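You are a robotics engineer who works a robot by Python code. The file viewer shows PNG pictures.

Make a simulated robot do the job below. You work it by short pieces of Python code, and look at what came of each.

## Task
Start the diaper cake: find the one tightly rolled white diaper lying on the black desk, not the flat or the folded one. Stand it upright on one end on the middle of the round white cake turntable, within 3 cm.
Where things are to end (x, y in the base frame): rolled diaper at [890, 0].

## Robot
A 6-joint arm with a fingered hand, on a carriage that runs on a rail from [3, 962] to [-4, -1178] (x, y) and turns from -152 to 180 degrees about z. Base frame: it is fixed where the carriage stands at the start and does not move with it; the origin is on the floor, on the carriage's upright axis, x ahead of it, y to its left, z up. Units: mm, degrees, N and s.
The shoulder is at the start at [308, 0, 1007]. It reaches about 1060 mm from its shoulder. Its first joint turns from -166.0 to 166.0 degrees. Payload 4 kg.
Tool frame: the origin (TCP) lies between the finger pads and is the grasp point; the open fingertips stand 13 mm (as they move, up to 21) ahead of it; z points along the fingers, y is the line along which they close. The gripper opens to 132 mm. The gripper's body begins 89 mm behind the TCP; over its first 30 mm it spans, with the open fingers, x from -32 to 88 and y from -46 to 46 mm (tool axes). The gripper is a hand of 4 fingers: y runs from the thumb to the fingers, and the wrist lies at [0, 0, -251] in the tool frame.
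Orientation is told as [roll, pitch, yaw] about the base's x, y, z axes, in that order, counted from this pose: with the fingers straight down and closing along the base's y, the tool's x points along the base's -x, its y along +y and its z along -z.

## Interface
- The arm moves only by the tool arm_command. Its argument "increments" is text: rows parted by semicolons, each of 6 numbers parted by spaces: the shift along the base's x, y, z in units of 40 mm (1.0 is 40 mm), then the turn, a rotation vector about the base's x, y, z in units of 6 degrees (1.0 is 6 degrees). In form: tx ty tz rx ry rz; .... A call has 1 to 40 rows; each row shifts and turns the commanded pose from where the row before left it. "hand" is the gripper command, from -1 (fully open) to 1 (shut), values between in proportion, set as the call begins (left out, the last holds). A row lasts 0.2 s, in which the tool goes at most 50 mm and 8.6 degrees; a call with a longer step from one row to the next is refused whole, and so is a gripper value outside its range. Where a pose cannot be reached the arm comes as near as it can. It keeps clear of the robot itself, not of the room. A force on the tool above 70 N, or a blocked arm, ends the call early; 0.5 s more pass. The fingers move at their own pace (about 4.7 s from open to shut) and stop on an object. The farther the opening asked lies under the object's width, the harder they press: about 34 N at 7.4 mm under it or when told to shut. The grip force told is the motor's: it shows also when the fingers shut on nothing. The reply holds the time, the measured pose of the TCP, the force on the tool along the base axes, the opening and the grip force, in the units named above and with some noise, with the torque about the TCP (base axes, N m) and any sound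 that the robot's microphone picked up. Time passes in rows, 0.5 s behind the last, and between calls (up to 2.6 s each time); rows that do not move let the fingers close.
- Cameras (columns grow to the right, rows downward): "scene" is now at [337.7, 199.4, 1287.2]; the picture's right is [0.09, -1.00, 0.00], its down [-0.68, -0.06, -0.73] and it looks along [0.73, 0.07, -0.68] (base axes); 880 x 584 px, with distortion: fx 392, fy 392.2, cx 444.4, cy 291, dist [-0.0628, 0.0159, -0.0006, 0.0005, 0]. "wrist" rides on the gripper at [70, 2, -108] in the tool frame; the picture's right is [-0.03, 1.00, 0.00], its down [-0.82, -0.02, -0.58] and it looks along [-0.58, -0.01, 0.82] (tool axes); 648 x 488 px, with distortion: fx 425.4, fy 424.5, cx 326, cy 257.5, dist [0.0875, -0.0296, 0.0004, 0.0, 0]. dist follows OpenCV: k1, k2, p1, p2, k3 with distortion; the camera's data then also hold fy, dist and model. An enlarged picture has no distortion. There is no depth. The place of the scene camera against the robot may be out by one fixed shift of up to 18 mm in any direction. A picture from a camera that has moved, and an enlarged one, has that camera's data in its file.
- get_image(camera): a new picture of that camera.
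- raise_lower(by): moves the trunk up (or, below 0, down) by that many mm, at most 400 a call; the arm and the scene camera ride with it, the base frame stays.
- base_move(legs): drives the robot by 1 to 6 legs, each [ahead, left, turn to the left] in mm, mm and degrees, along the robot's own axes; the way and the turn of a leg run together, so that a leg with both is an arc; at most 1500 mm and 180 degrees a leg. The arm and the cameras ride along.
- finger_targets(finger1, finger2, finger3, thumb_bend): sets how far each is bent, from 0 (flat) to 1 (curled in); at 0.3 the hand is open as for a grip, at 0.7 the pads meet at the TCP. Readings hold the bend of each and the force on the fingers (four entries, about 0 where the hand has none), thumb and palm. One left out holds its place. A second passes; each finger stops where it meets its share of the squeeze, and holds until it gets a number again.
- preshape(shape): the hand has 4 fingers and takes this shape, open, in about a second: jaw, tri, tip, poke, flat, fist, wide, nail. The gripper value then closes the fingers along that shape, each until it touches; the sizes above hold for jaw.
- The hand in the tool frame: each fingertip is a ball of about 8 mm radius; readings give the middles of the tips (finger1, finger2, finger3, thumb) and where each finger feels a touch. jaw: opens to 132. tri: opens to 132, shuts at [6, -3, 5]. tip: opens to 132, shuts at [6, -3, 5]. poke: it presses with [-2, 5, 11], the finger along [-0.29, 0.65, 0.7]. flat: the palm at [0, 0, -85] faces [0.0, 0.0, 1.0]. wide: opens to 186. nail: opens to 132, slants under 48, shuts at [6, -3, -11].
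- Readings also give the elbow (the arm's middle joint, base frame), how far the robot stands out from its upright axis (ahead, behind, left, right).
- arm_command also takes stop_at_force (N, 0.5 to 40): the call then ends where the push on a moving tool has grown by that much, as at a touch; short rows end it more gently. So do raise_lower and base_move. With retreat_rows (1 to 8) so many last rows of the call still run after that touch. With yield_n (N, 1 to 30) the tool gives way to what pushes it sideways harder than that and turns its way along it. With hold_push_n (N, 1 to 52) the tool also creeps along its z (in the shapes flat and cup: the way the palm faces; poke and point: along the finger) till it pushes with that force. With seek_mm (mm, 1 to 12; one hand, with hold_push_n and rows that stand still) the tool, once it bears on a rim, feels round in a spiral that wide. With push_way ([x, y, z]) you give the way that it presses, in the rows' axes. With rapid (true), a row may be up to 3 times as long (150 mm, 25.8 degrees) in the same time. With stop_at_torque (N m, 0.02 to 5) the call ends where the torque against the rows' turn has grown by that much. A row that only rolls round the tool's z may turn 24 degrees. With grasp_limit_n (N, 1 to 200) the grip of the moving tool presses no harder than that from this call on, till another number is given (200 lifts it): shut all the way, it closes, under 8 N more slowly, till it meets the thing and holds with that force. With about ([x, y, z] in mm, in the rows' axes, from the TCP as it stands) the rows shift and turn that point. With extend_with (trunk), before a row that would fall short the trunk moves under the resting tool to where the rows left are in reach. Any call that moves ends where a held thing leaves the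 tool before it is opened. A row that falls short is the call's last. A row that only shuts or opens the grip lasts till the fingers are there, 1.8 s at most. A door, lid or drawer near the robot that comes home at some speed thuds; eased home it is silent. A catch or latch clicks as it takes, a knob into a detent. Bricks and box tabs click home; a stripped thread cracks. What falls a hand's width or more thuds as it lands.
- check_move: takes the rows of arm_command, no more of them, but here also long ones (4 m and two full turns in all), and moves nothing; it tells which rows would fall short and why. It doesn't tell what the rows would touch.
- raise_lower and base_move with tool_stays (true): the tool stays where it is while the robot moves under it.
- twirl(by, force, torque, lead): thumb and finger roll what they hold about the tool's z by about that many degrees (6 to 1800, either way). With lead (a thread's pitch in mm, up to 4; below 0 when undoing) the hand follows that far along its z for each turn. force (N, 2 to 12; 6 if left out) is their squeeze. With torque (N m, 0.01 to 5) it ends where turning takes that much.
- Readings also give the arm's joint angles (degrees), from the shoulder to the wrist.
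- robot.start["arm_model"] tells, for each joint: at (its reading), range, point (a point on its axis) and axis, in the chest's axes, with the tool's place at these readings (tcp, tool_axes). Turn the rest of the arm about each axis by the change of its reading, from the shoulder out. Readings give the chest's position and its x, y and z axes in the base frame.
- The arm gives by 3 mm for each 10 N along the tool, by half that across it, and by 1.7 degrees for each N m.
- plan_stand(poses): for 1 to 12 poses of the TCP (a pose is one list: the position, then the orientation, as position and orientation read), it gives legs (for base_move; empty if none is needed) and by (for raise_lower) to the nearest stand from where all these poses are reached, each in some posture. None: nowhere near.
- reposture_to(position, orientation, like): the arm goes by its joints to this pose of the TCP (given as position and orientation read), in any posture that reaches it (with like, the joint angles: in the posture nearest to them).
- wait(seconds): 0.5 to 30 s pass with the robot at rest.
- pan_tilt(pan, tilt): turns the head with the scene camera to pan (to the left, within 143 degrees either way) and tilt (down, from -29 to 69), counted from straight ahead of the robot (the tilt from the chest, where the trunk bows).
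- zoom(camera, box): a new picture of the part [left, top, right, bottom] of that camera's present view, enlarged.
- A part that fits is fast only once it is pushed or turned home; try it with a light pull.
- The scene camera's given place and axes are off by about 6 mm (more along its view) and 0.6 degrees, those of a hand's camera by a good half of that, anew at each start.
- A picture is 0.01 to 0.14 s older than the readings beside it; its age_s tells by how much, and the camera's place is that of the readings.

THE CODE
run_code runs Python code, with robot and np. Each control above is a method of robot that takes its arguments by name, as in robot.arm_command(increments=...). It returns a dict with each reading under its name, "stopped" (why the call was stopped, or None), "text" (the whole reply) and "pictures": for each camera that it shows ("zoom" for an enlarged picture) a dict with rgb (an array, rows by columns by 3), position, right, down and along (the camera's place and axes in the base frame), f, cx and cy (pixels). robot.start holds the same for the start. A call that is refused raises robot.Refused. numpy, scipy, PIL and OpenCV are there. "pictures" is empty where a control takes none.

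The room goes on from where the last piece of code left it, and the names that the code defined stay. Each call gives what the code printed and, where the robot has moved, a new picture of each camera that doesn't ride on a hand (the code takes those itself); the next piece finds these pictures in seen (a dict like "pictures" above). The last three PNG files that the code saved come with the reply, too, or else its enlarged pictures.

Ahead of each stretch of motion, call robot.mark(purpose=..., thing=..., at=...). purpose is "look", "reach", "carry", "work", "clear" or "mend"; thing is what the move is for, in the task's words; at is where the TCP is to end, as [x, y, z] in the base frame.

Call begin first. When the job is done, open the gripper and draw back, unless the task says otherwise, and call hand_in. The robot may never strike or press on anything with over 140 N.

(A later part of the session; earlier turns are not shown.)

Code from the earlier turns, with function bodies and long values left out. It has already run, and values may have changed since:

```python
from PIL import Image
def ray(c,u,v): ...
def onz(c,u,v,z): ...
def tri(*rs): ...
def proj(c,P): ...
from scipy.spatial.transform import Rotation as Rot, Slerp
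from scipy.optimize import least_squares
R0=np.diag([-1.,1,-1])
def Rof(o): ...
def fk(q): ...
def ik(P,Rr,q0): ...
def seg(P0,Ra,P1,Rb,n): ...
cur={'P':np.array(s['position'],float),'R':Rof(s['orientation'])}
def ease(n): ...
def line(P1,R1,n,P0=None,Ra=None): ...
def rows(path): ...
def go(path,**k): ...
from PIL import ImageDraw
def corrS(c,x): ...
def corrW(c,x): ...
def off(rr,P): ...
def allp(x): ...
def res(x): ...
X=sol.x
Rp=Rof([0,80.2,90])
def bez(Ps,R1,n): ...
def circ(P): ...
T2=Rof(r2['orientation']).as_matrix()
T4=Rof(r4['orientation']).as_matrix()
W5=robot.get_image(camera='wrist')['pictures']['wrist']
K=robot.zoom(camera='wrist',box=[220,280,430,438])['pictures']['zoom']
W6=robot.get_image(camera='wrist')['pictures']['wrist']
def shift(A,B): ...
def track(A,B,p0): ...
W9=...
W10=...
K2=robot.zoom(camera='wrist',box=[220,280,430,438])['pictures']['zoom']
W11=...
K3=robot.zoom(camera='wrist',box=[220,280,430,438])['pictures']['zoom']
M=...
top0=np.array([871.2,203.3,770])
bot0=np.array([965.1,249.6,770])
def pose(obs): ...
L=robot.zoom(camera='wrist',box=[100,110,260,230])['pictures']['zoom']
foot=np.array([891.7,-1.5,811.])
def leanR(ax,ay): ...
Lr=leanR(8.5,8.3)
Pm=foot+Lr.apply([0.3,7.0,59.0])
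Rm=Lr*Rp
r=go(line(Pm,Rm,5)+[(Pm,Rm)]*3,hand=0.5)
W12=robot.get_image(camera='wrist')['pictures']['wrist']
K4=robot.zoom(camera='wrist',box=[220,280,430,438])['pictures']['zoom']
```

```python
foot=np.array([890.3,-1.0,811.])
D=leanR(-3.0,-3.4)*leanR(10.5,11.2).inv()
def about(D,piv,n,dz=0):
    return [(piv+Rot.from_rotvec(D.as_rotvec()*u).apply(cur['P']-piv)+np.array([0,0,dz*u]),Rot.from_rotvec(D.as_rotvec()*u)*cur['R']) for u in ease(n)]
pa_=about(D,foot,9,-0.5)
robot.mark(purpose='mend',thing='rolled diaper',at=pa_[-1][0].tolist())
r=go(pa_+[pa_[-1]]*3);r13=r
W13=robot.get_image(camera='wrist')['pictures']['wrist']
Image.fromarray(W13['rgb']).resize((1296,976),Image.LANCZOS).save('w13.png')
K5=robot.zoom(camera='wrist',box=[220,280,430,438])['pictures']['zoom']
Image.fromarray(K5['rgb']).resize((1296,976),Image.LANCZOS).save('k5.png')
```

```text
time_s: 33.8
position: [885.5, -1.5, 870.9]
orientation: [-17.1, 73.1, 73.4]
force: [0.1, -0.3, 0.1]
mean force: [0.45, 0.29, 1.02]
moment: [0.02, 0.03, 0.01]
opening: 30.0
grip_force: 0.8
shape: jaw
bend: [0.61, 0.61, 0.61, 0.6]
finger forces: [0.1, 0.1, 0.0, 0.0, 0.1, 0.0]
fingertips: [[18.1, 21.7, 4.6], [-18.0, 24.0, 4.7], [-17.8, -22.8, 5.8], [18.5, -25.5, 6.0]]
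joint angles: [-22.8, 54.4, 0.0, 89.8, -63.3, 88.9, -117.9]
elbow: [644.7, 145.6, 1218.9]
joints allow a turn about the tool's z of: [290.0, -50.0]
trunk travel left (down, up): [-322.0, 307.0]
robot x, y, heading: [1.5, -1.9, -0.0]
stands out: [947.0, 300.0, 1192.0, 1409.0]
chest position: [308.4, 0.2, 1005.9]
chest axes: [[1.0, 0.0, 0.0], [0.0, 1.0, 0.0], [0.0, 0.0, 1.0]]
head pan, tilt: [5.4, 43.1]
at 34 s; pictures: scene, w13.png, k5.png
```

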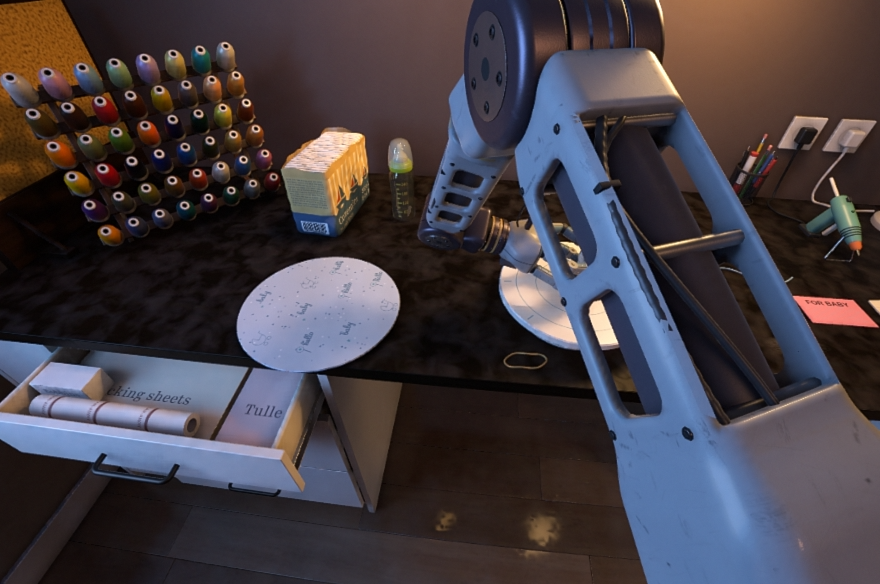

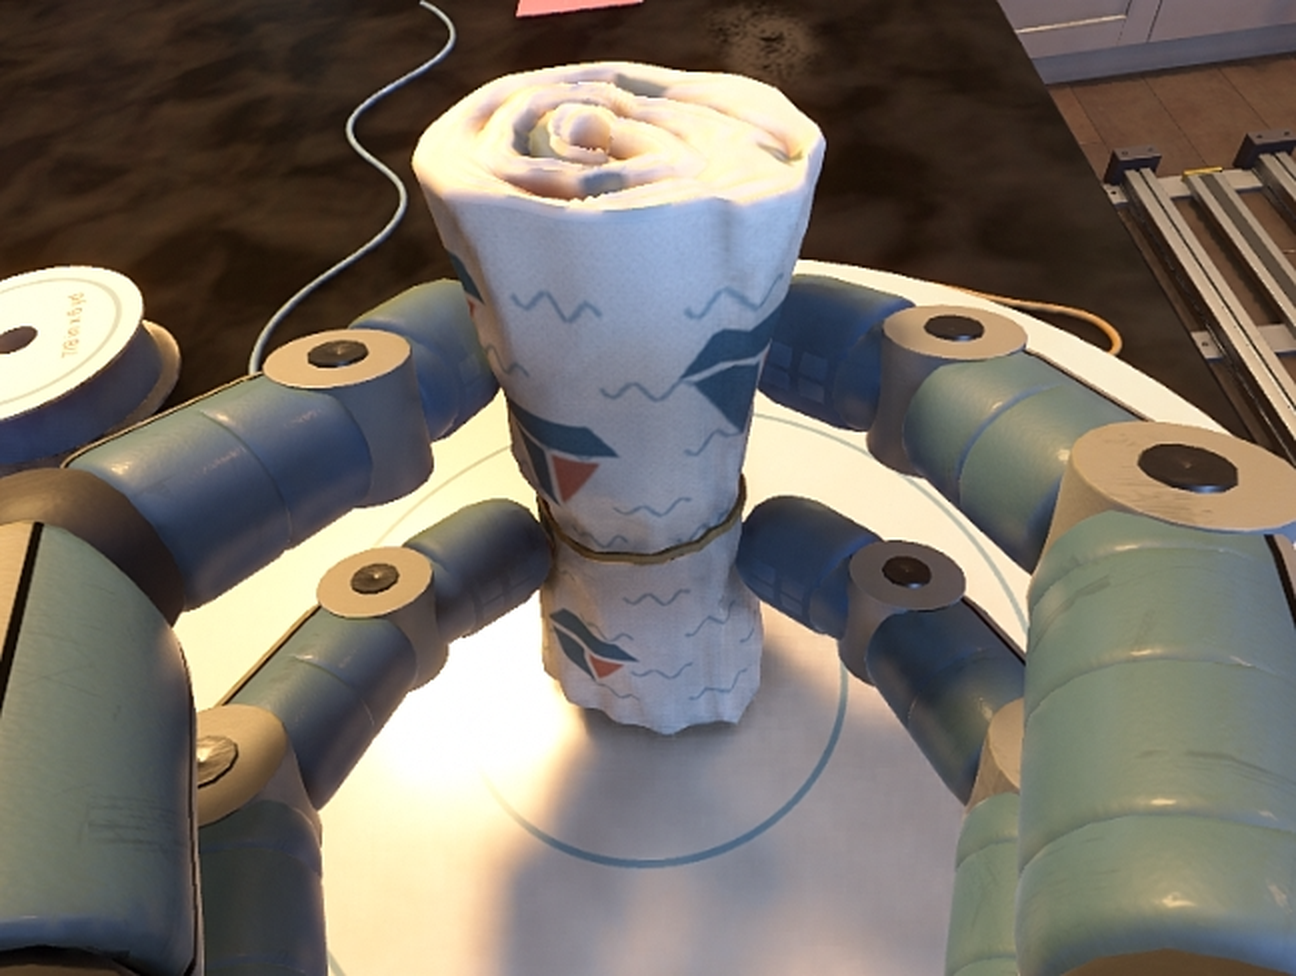

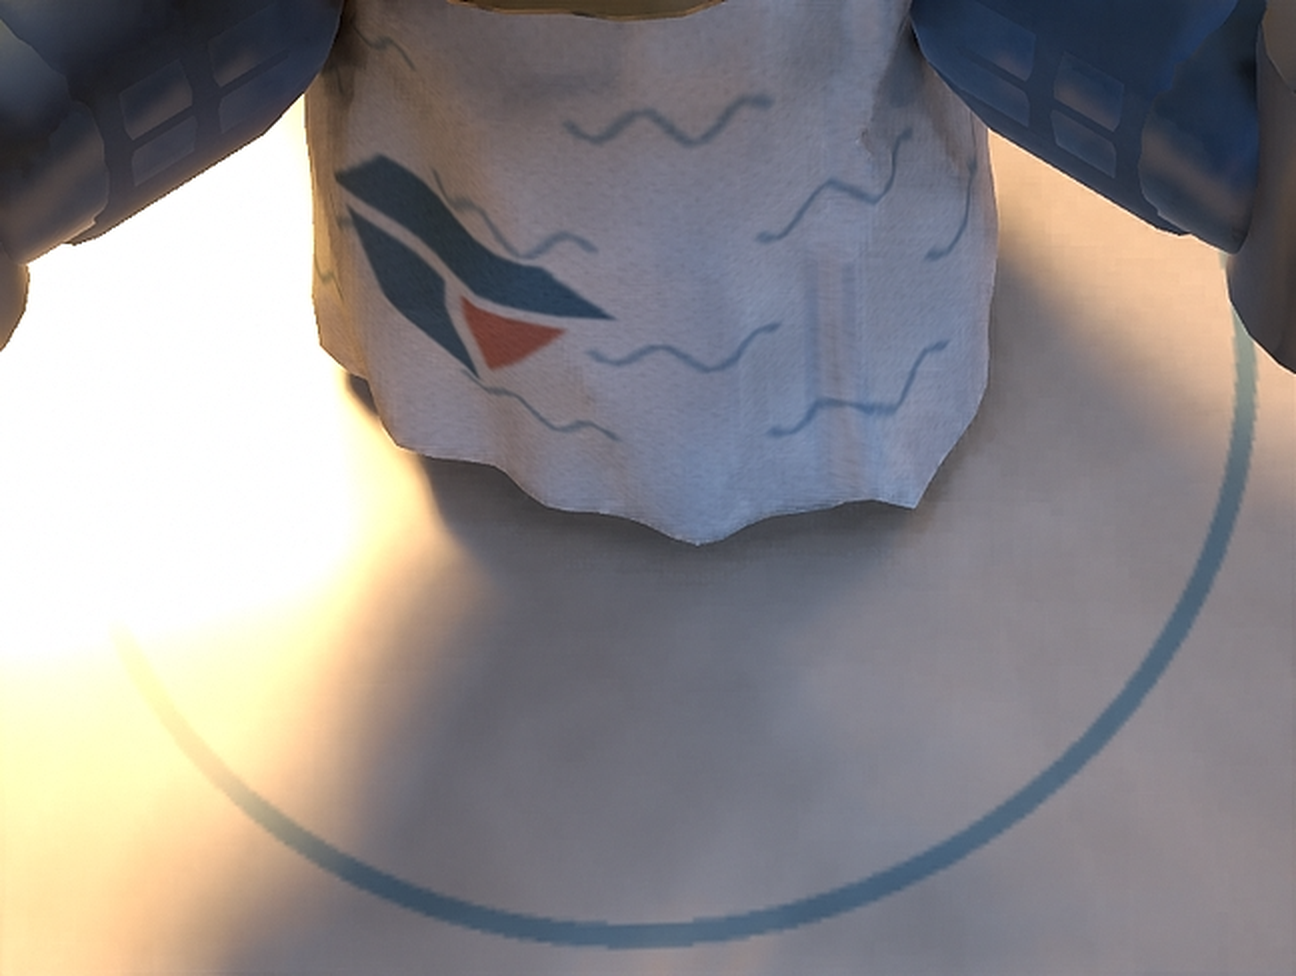

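```python
pose([(K5,615,318),(K5,490,371),(W13,617,456),(W13,565,503),(W13,741,431),(W13,679,380),(W13,722,198),(K5,697,545),(K5,916,508)])
robot.mark(purpose='clear',thing='rolled diaper',at=cur['P'].tolist())
r=go([pa_[-1]],hand=-0.15)
W14=robot.get_image(camera='wrist')['pictures']['wrist']
Image.fromarray(W14['rgb']).resize((1296,976),Image.LANCZOS).save('w14.png')
K6=robot.zoom(camera='wrist',box=[220,280,430,438])['pictures']['zoom']
Image.fromarray(K6['rgb']).resize((1296,976),Image.LANCZOS).save('k6.png')
```

```text
foot [890.9, -1.2, 811.3] axis [-7.5, -6.8, 104.2] lean x,y [-4.1 -3.8] twist 0.9 res [0.  0.2 0.4 0.2 0.7 0.3 0.7 0.1 0.2]
time_s: 34.8
position: [885.6, -1.5, 870.6]
orientation: [-17.0, 73.1, 73.5]
force: [0.5, -0.3, -0.1]
mean force: [0.01, 0.17, 0.23]
moment: [0.0, 0.0, 0.0]
opening: 75.2
grip_force: 0.1
shape: jaw
bend: [0.47, 0.47, 0.47, 0.47]
finger forces: [0.0, 0.0, 0.0, 0.1, 0.0, 0.1]
fingertips: [[18.3, 45.8, 4.0], [-18.3, 46.2, 4.5], [-18.0, -46.1, 4.7], [17.7, -46.1, 5.4]]
joint angles: [-22.8, 54.4, 0.0, 89.8, -63.3, 88.9, -117.9]
elbow: [644.7, 145.6, 1218.9]
joints allow a turn about the tool's z of: [290.0, -50.0]
trunk travel left (down, up): [-322.0, 307.0]
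robot x, y, heading: [1.5, -1.9, -0.0]
stands out: [958.0, 300.0, 1192.0, 1409.0]
chest position: [308.4, 0.2, 1005.9]
chest axes: [[1.0, 0.0, 0.0], [0.0, 1.0, 0.0], [0.0, 0.0, 1.0]]
head pan, tilt: [5.4, 43.1]
at 35 s; pictures: scene, w14.png, k6.png
```

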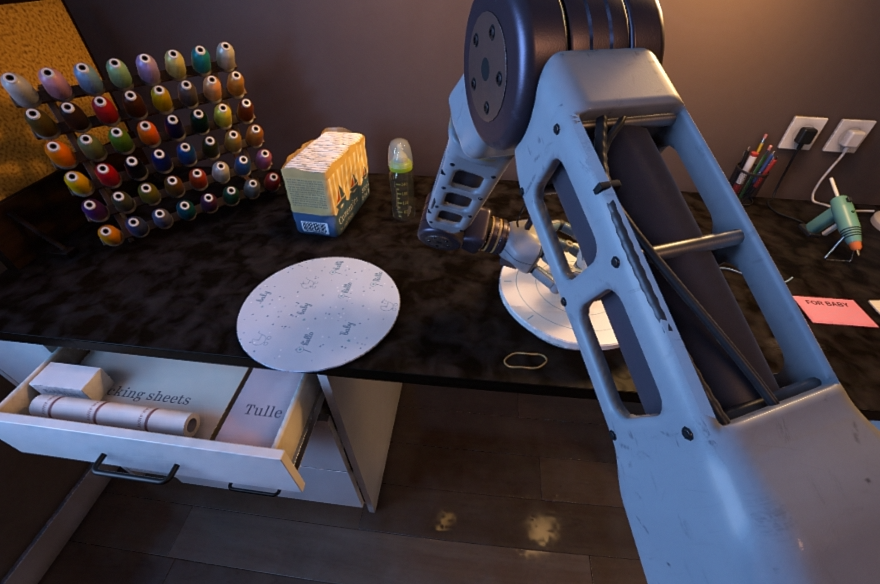

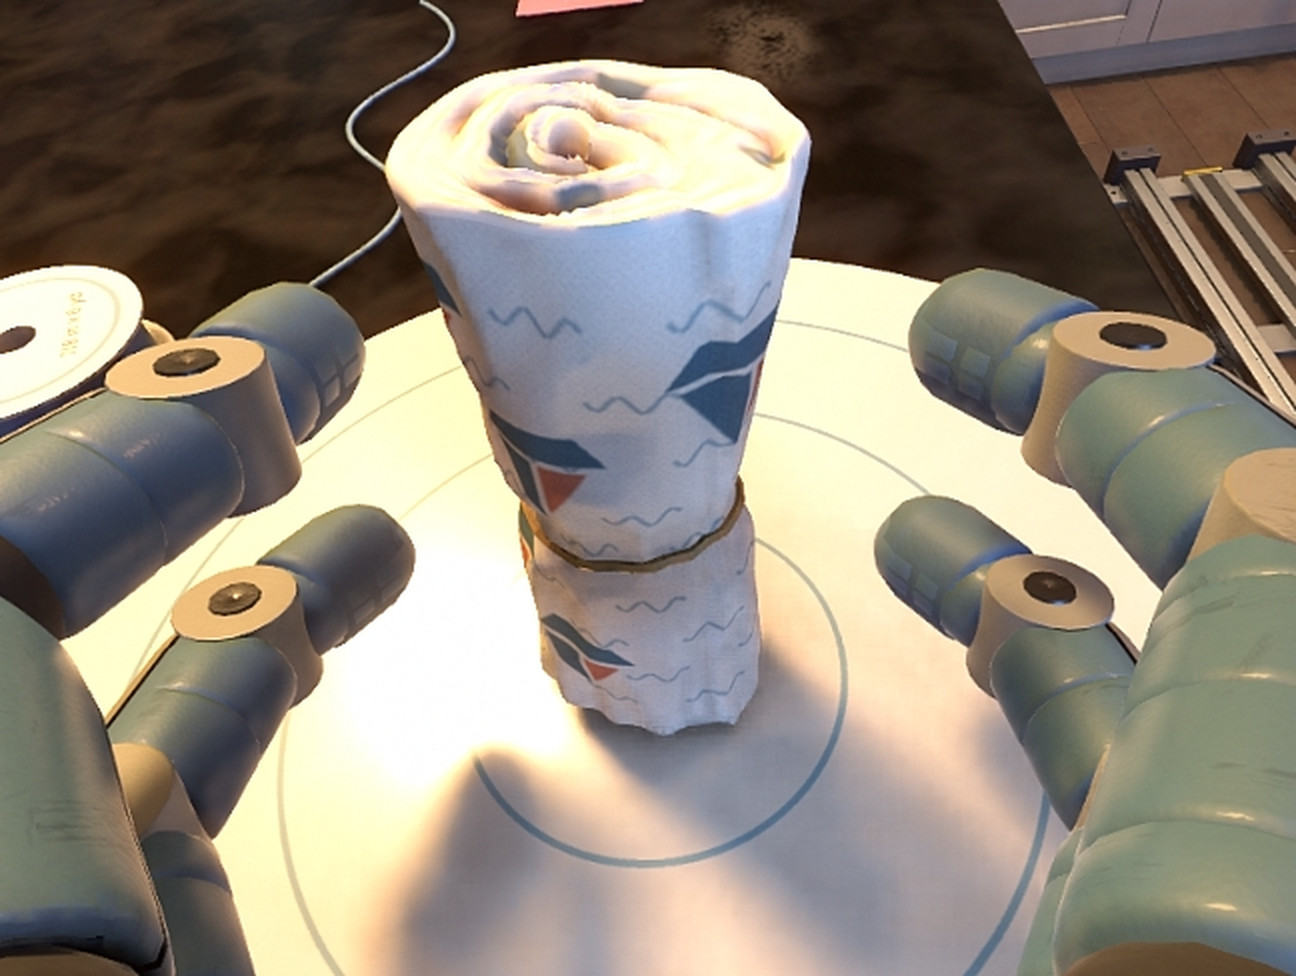

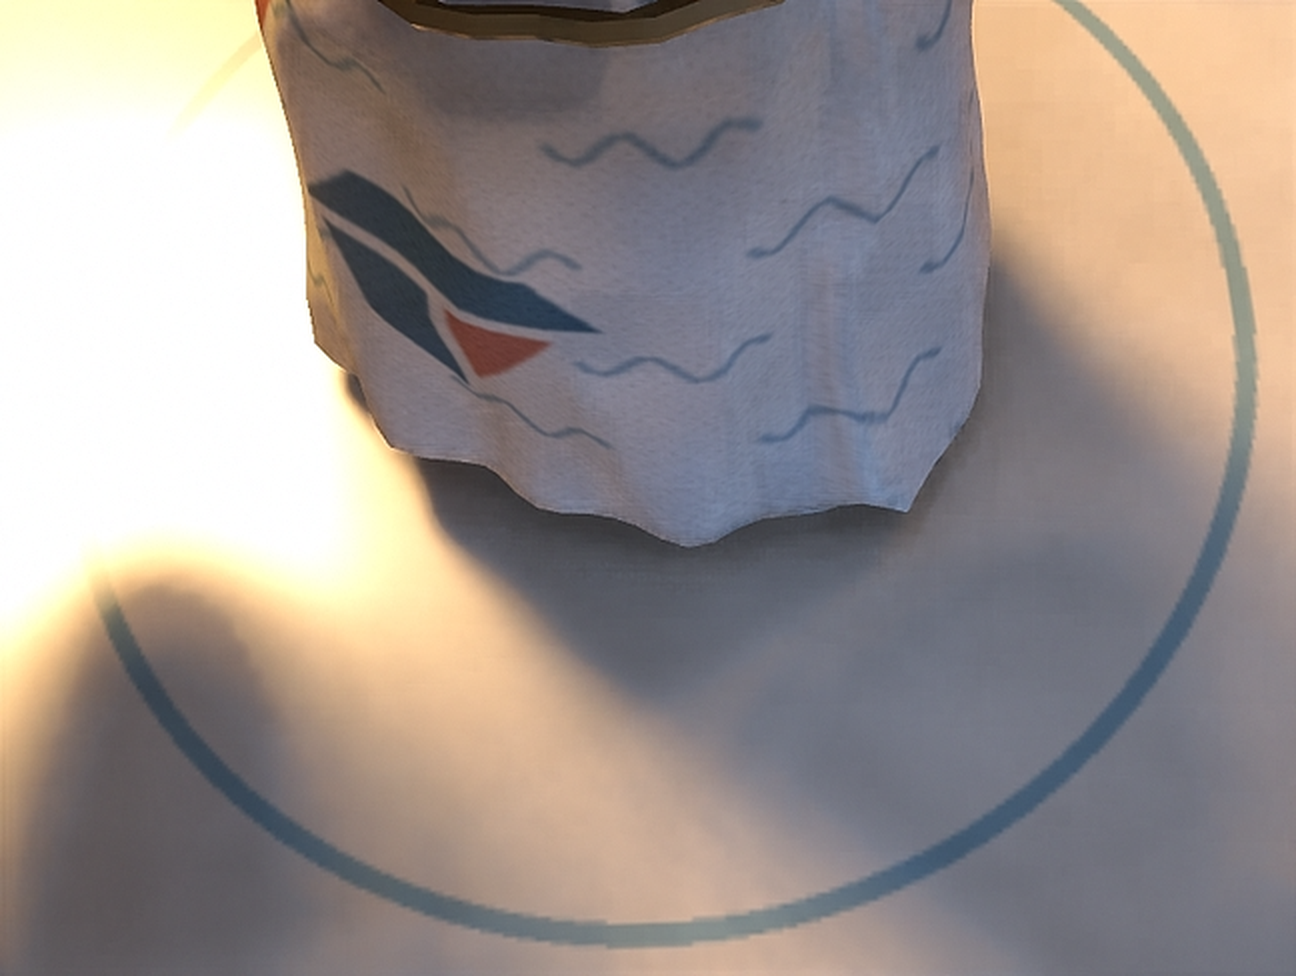

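```python
pose([(K6,602,332),(K6,480,378),(W14,605,468),(W14,551,514),(W14,736,445),(W14,665,391),(W14,698,210),(K6,690,547),(K6,908,512)])
zt=cur['R'].as_matrix()@R0[:,2]
Pend=np.array([880,135,950.])
pathb=bez([cur['P']-55*zt,[884,100,915],Pend],cur['R'],10)
print(robot.check_move(increments=rows(pathb))['text'])
robot.mark(purpose='clear',thing='rolled diaper',at=Pend.tolist())
r=go(pathb,hand=-1)
W15=robot.get_image(camera='wrist')['pictures']['wrist']
Image.fromarray(W15['rgb']).resize((1296,976),Image.LANCZOS).save('w15.png')
```

```text
foot [890.6, -0.7, 812.8] axis [-5.7, -3.2, 104.5] lean x,y [-3.1 -1.8] twist -0.5 res [0.2 0.2 0.2 0.3 0.2 0.1 0.2 0.1 0.1]
every row is in reach
fingertips at the last pose, as now bent (base frame): [[832.0, 125.0, 962.0], [835.0, 135.0, 928.0], [926.0, 135.0, 936.0], [923.0, 125.0, 970.0]]
time_s: 37.2
position: [879.4, 133.6, 949.5]
orientation: [-17.0, 73.0, 73.5]
force: [0.0, -0.9, 0.4]
moment: [-0.03, -0.01, -0.01]
opening: 132.0
grip_force: 0.0
shape: jaw
bend: [0.3, 0.3, 0.3, 0.3]
finger forces: [0.0, 0.0, 0.0, 0.0, 0.0, 0.0]
fingertips: [[18.0, 73.5, 4.5], [-17.9, 74.5, 5.2], [-17.5, -73.8, 5.2], [18.0, -74.3, 3.9]]
joint angles: [-33.5, 53.2, 0.0, 76.4, -56.3, 102.6, -126.8]
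elbow: [613.7, 202.0, 1228.2]
joints allow a turn about the tool's z of: [290.0, -40.0]
trunk travel left (down, up): [-322.0, 307.0]
robot x, y, heading: [1.5, -1.9, -0.0]
stands out: [965.0, 300.0, 1192.0, 1409.0]
chest position: [308.4, 0.2, 1005.9]
chest axes: [[1.0, 0.0, 0.0], [0.0, 1.0, 0.0], [0.0, 0.0, 1.0]]
head pan, tilt: [5.4, 43.1]
at 37 s; pictures: scene, w15.png
```

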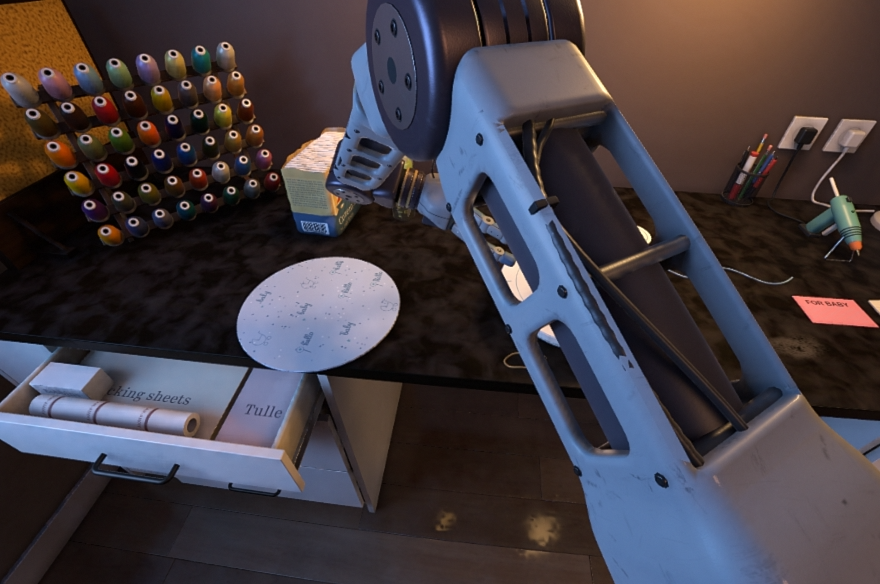

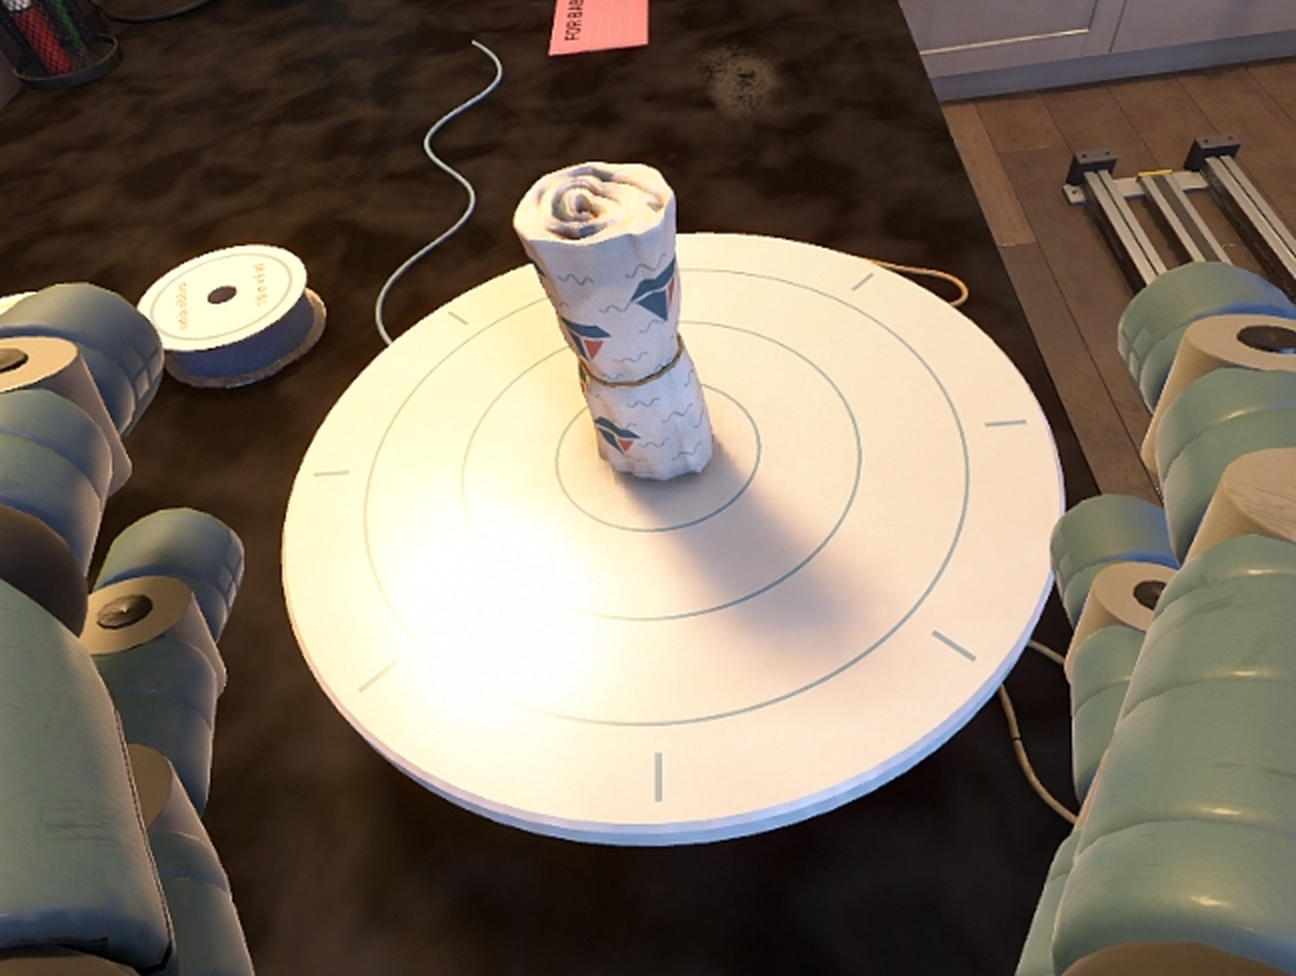

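```python
bx=[190,70,430,250]
A0=robot.zoom(camera='wrist',box=bx)['pictures']['zoom']
pt=np.array([[[275,95]],[[370,210]],[[280,272]]],np.float32);prev=A0
for t in (1.0,1.0,3.0):
    r=robot.wait(seconds=t)
    A1=robot.zoom(camera='wrist',box=bx)['pictures']['zoom'];p1=track(prev,A1,pt);print(r['time_s'],(p1-pt)[:,0].astype(float).round(1).tolist());pt=p1;prev=A1
im=Image.fromarray(A1['rgb']).resize((1296,976),Image.LANCZOS);dr=ImageDraw.Draw(im)
u0=proj(corrW(A1,X),[890.6,-0.7,812.5])*2;u1=proj(corrW(A1,X),[890.6,-0.7,917.5])*2
for u in (u0,u1): dr.ellipse([u[0]-4,u[1]-4,u[0]+4,u[1]+4],fill='red')
im.save('a1.png')
```

```text
38.2 [[-9.4, 7.5], [-6.9, 5.8], [-4.9, 6.5]]
39.2 [[-5.3, 5.2], [-3.8, 3.9], [-2.5, 4.2]]
42.2 [[-1.1, 1.0], [-0.8, 0.8], [-0.5, 0.9]]
at 42 s; pictures: scene, a1.png
```

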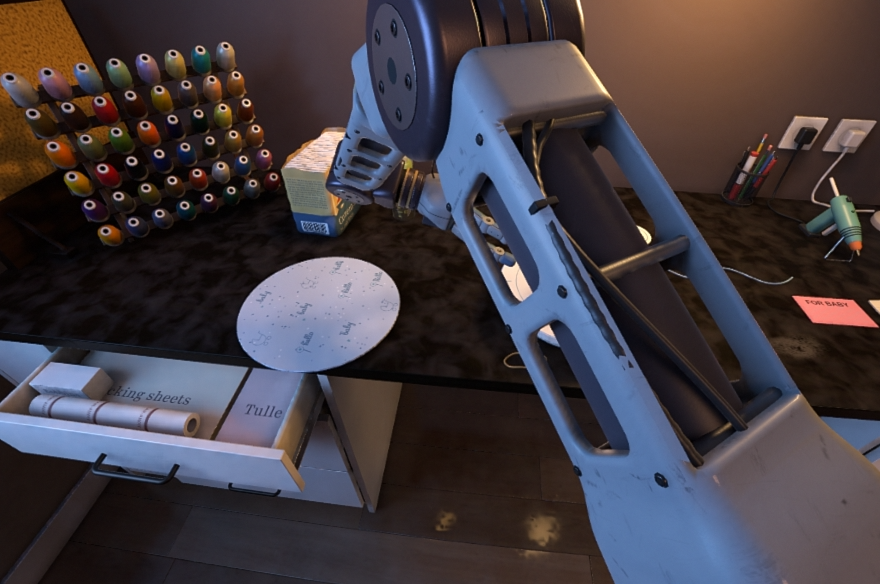

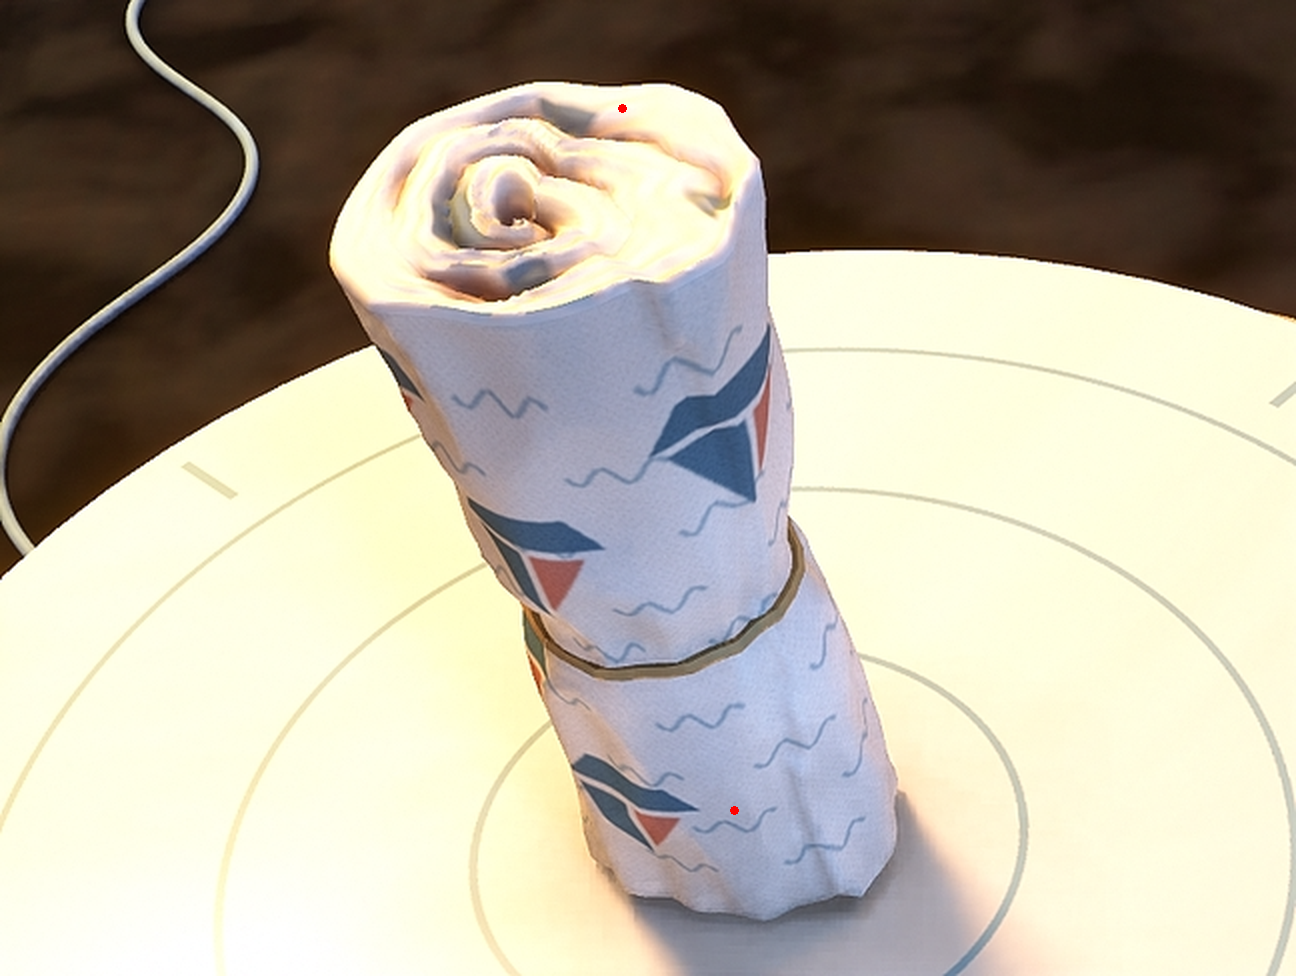

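```python
pose([(A1,700,810),(A1,657,848),(A1,604,547),(A1,556,612),(A1,755,502),(A1,650,458),(A1,640,281),(A1,765,920),(A1,863,896)])
r=robot.wait(seconds=10)
A2=robot.zoom(camera='wrist',box=bx)['pictures']['zoom'];p1=track(prev,A2,pt);print(r['time_s'],(p1-pt)[:,0].astype(float).round(2).tolist())
Image.fromarray(A2['rgb']).resize((1296,976),Image.LANCZOS).save('a2.png')
```

```text
foot [889.5, -0.6, 811.0] axis [9.6, 10.4, 103.7] lean x,y [5.3 5.7] twist -0.3 res [0.2 0.1 0.4 0.2 0.  0.2 0.1 0.3 0.2]
52.2 [[0.02, 0.02], [-0.05, 0.01], [-0.04, -0.03]]
at 52 s; pictures: scene, a2.png
```

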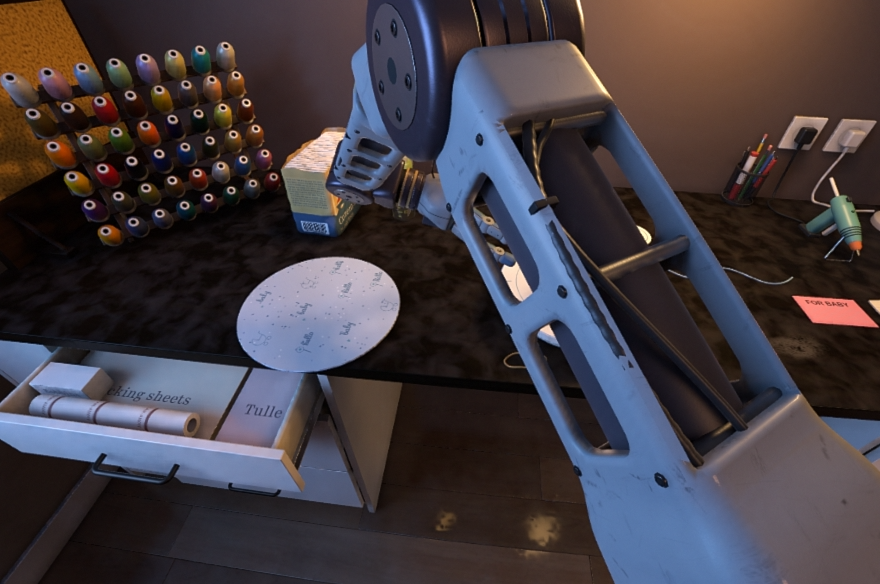

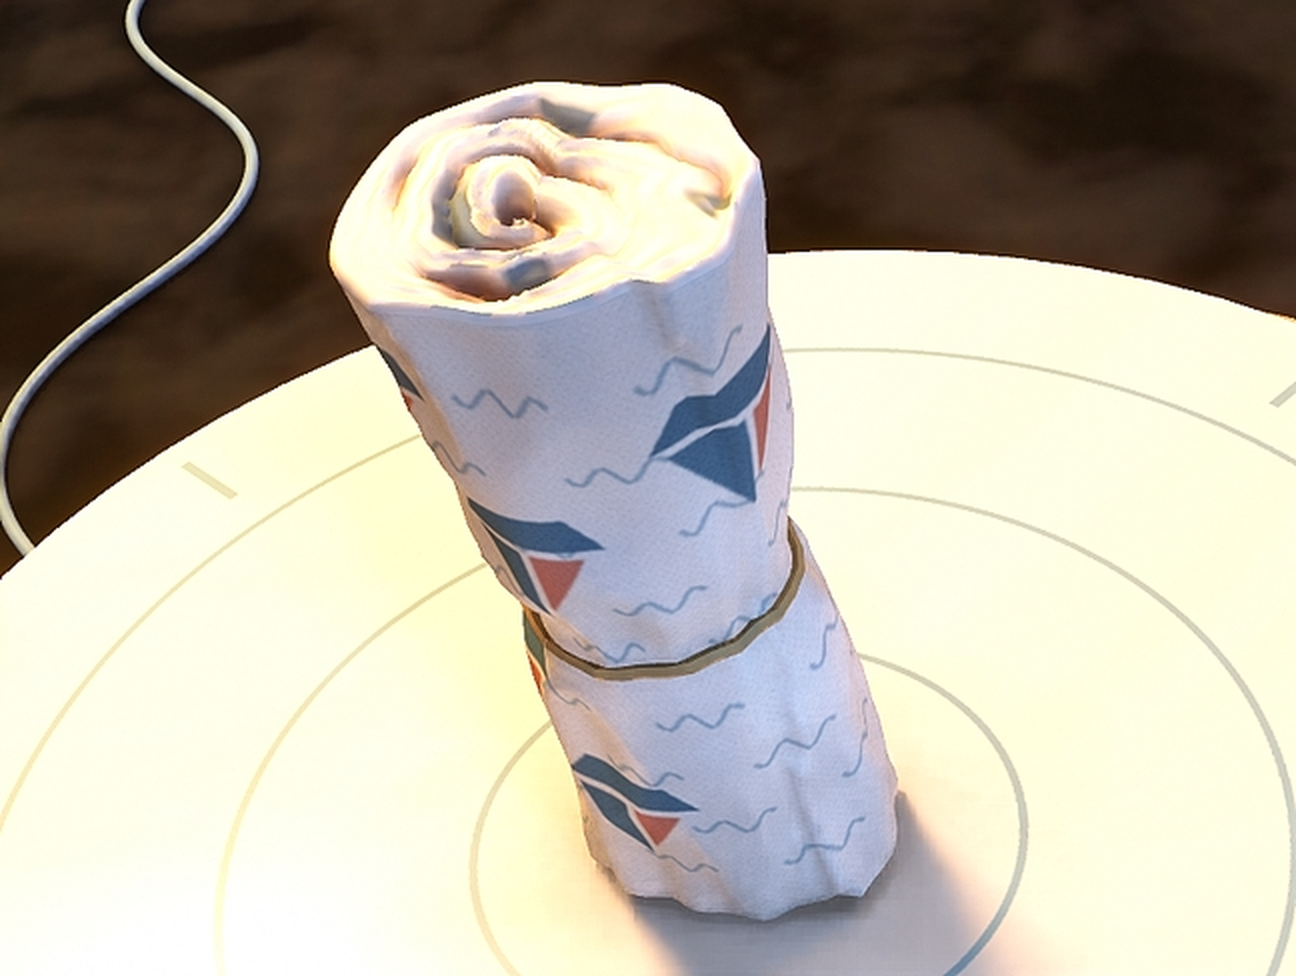

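Request:
hand_in()

```text
Handed in.
```

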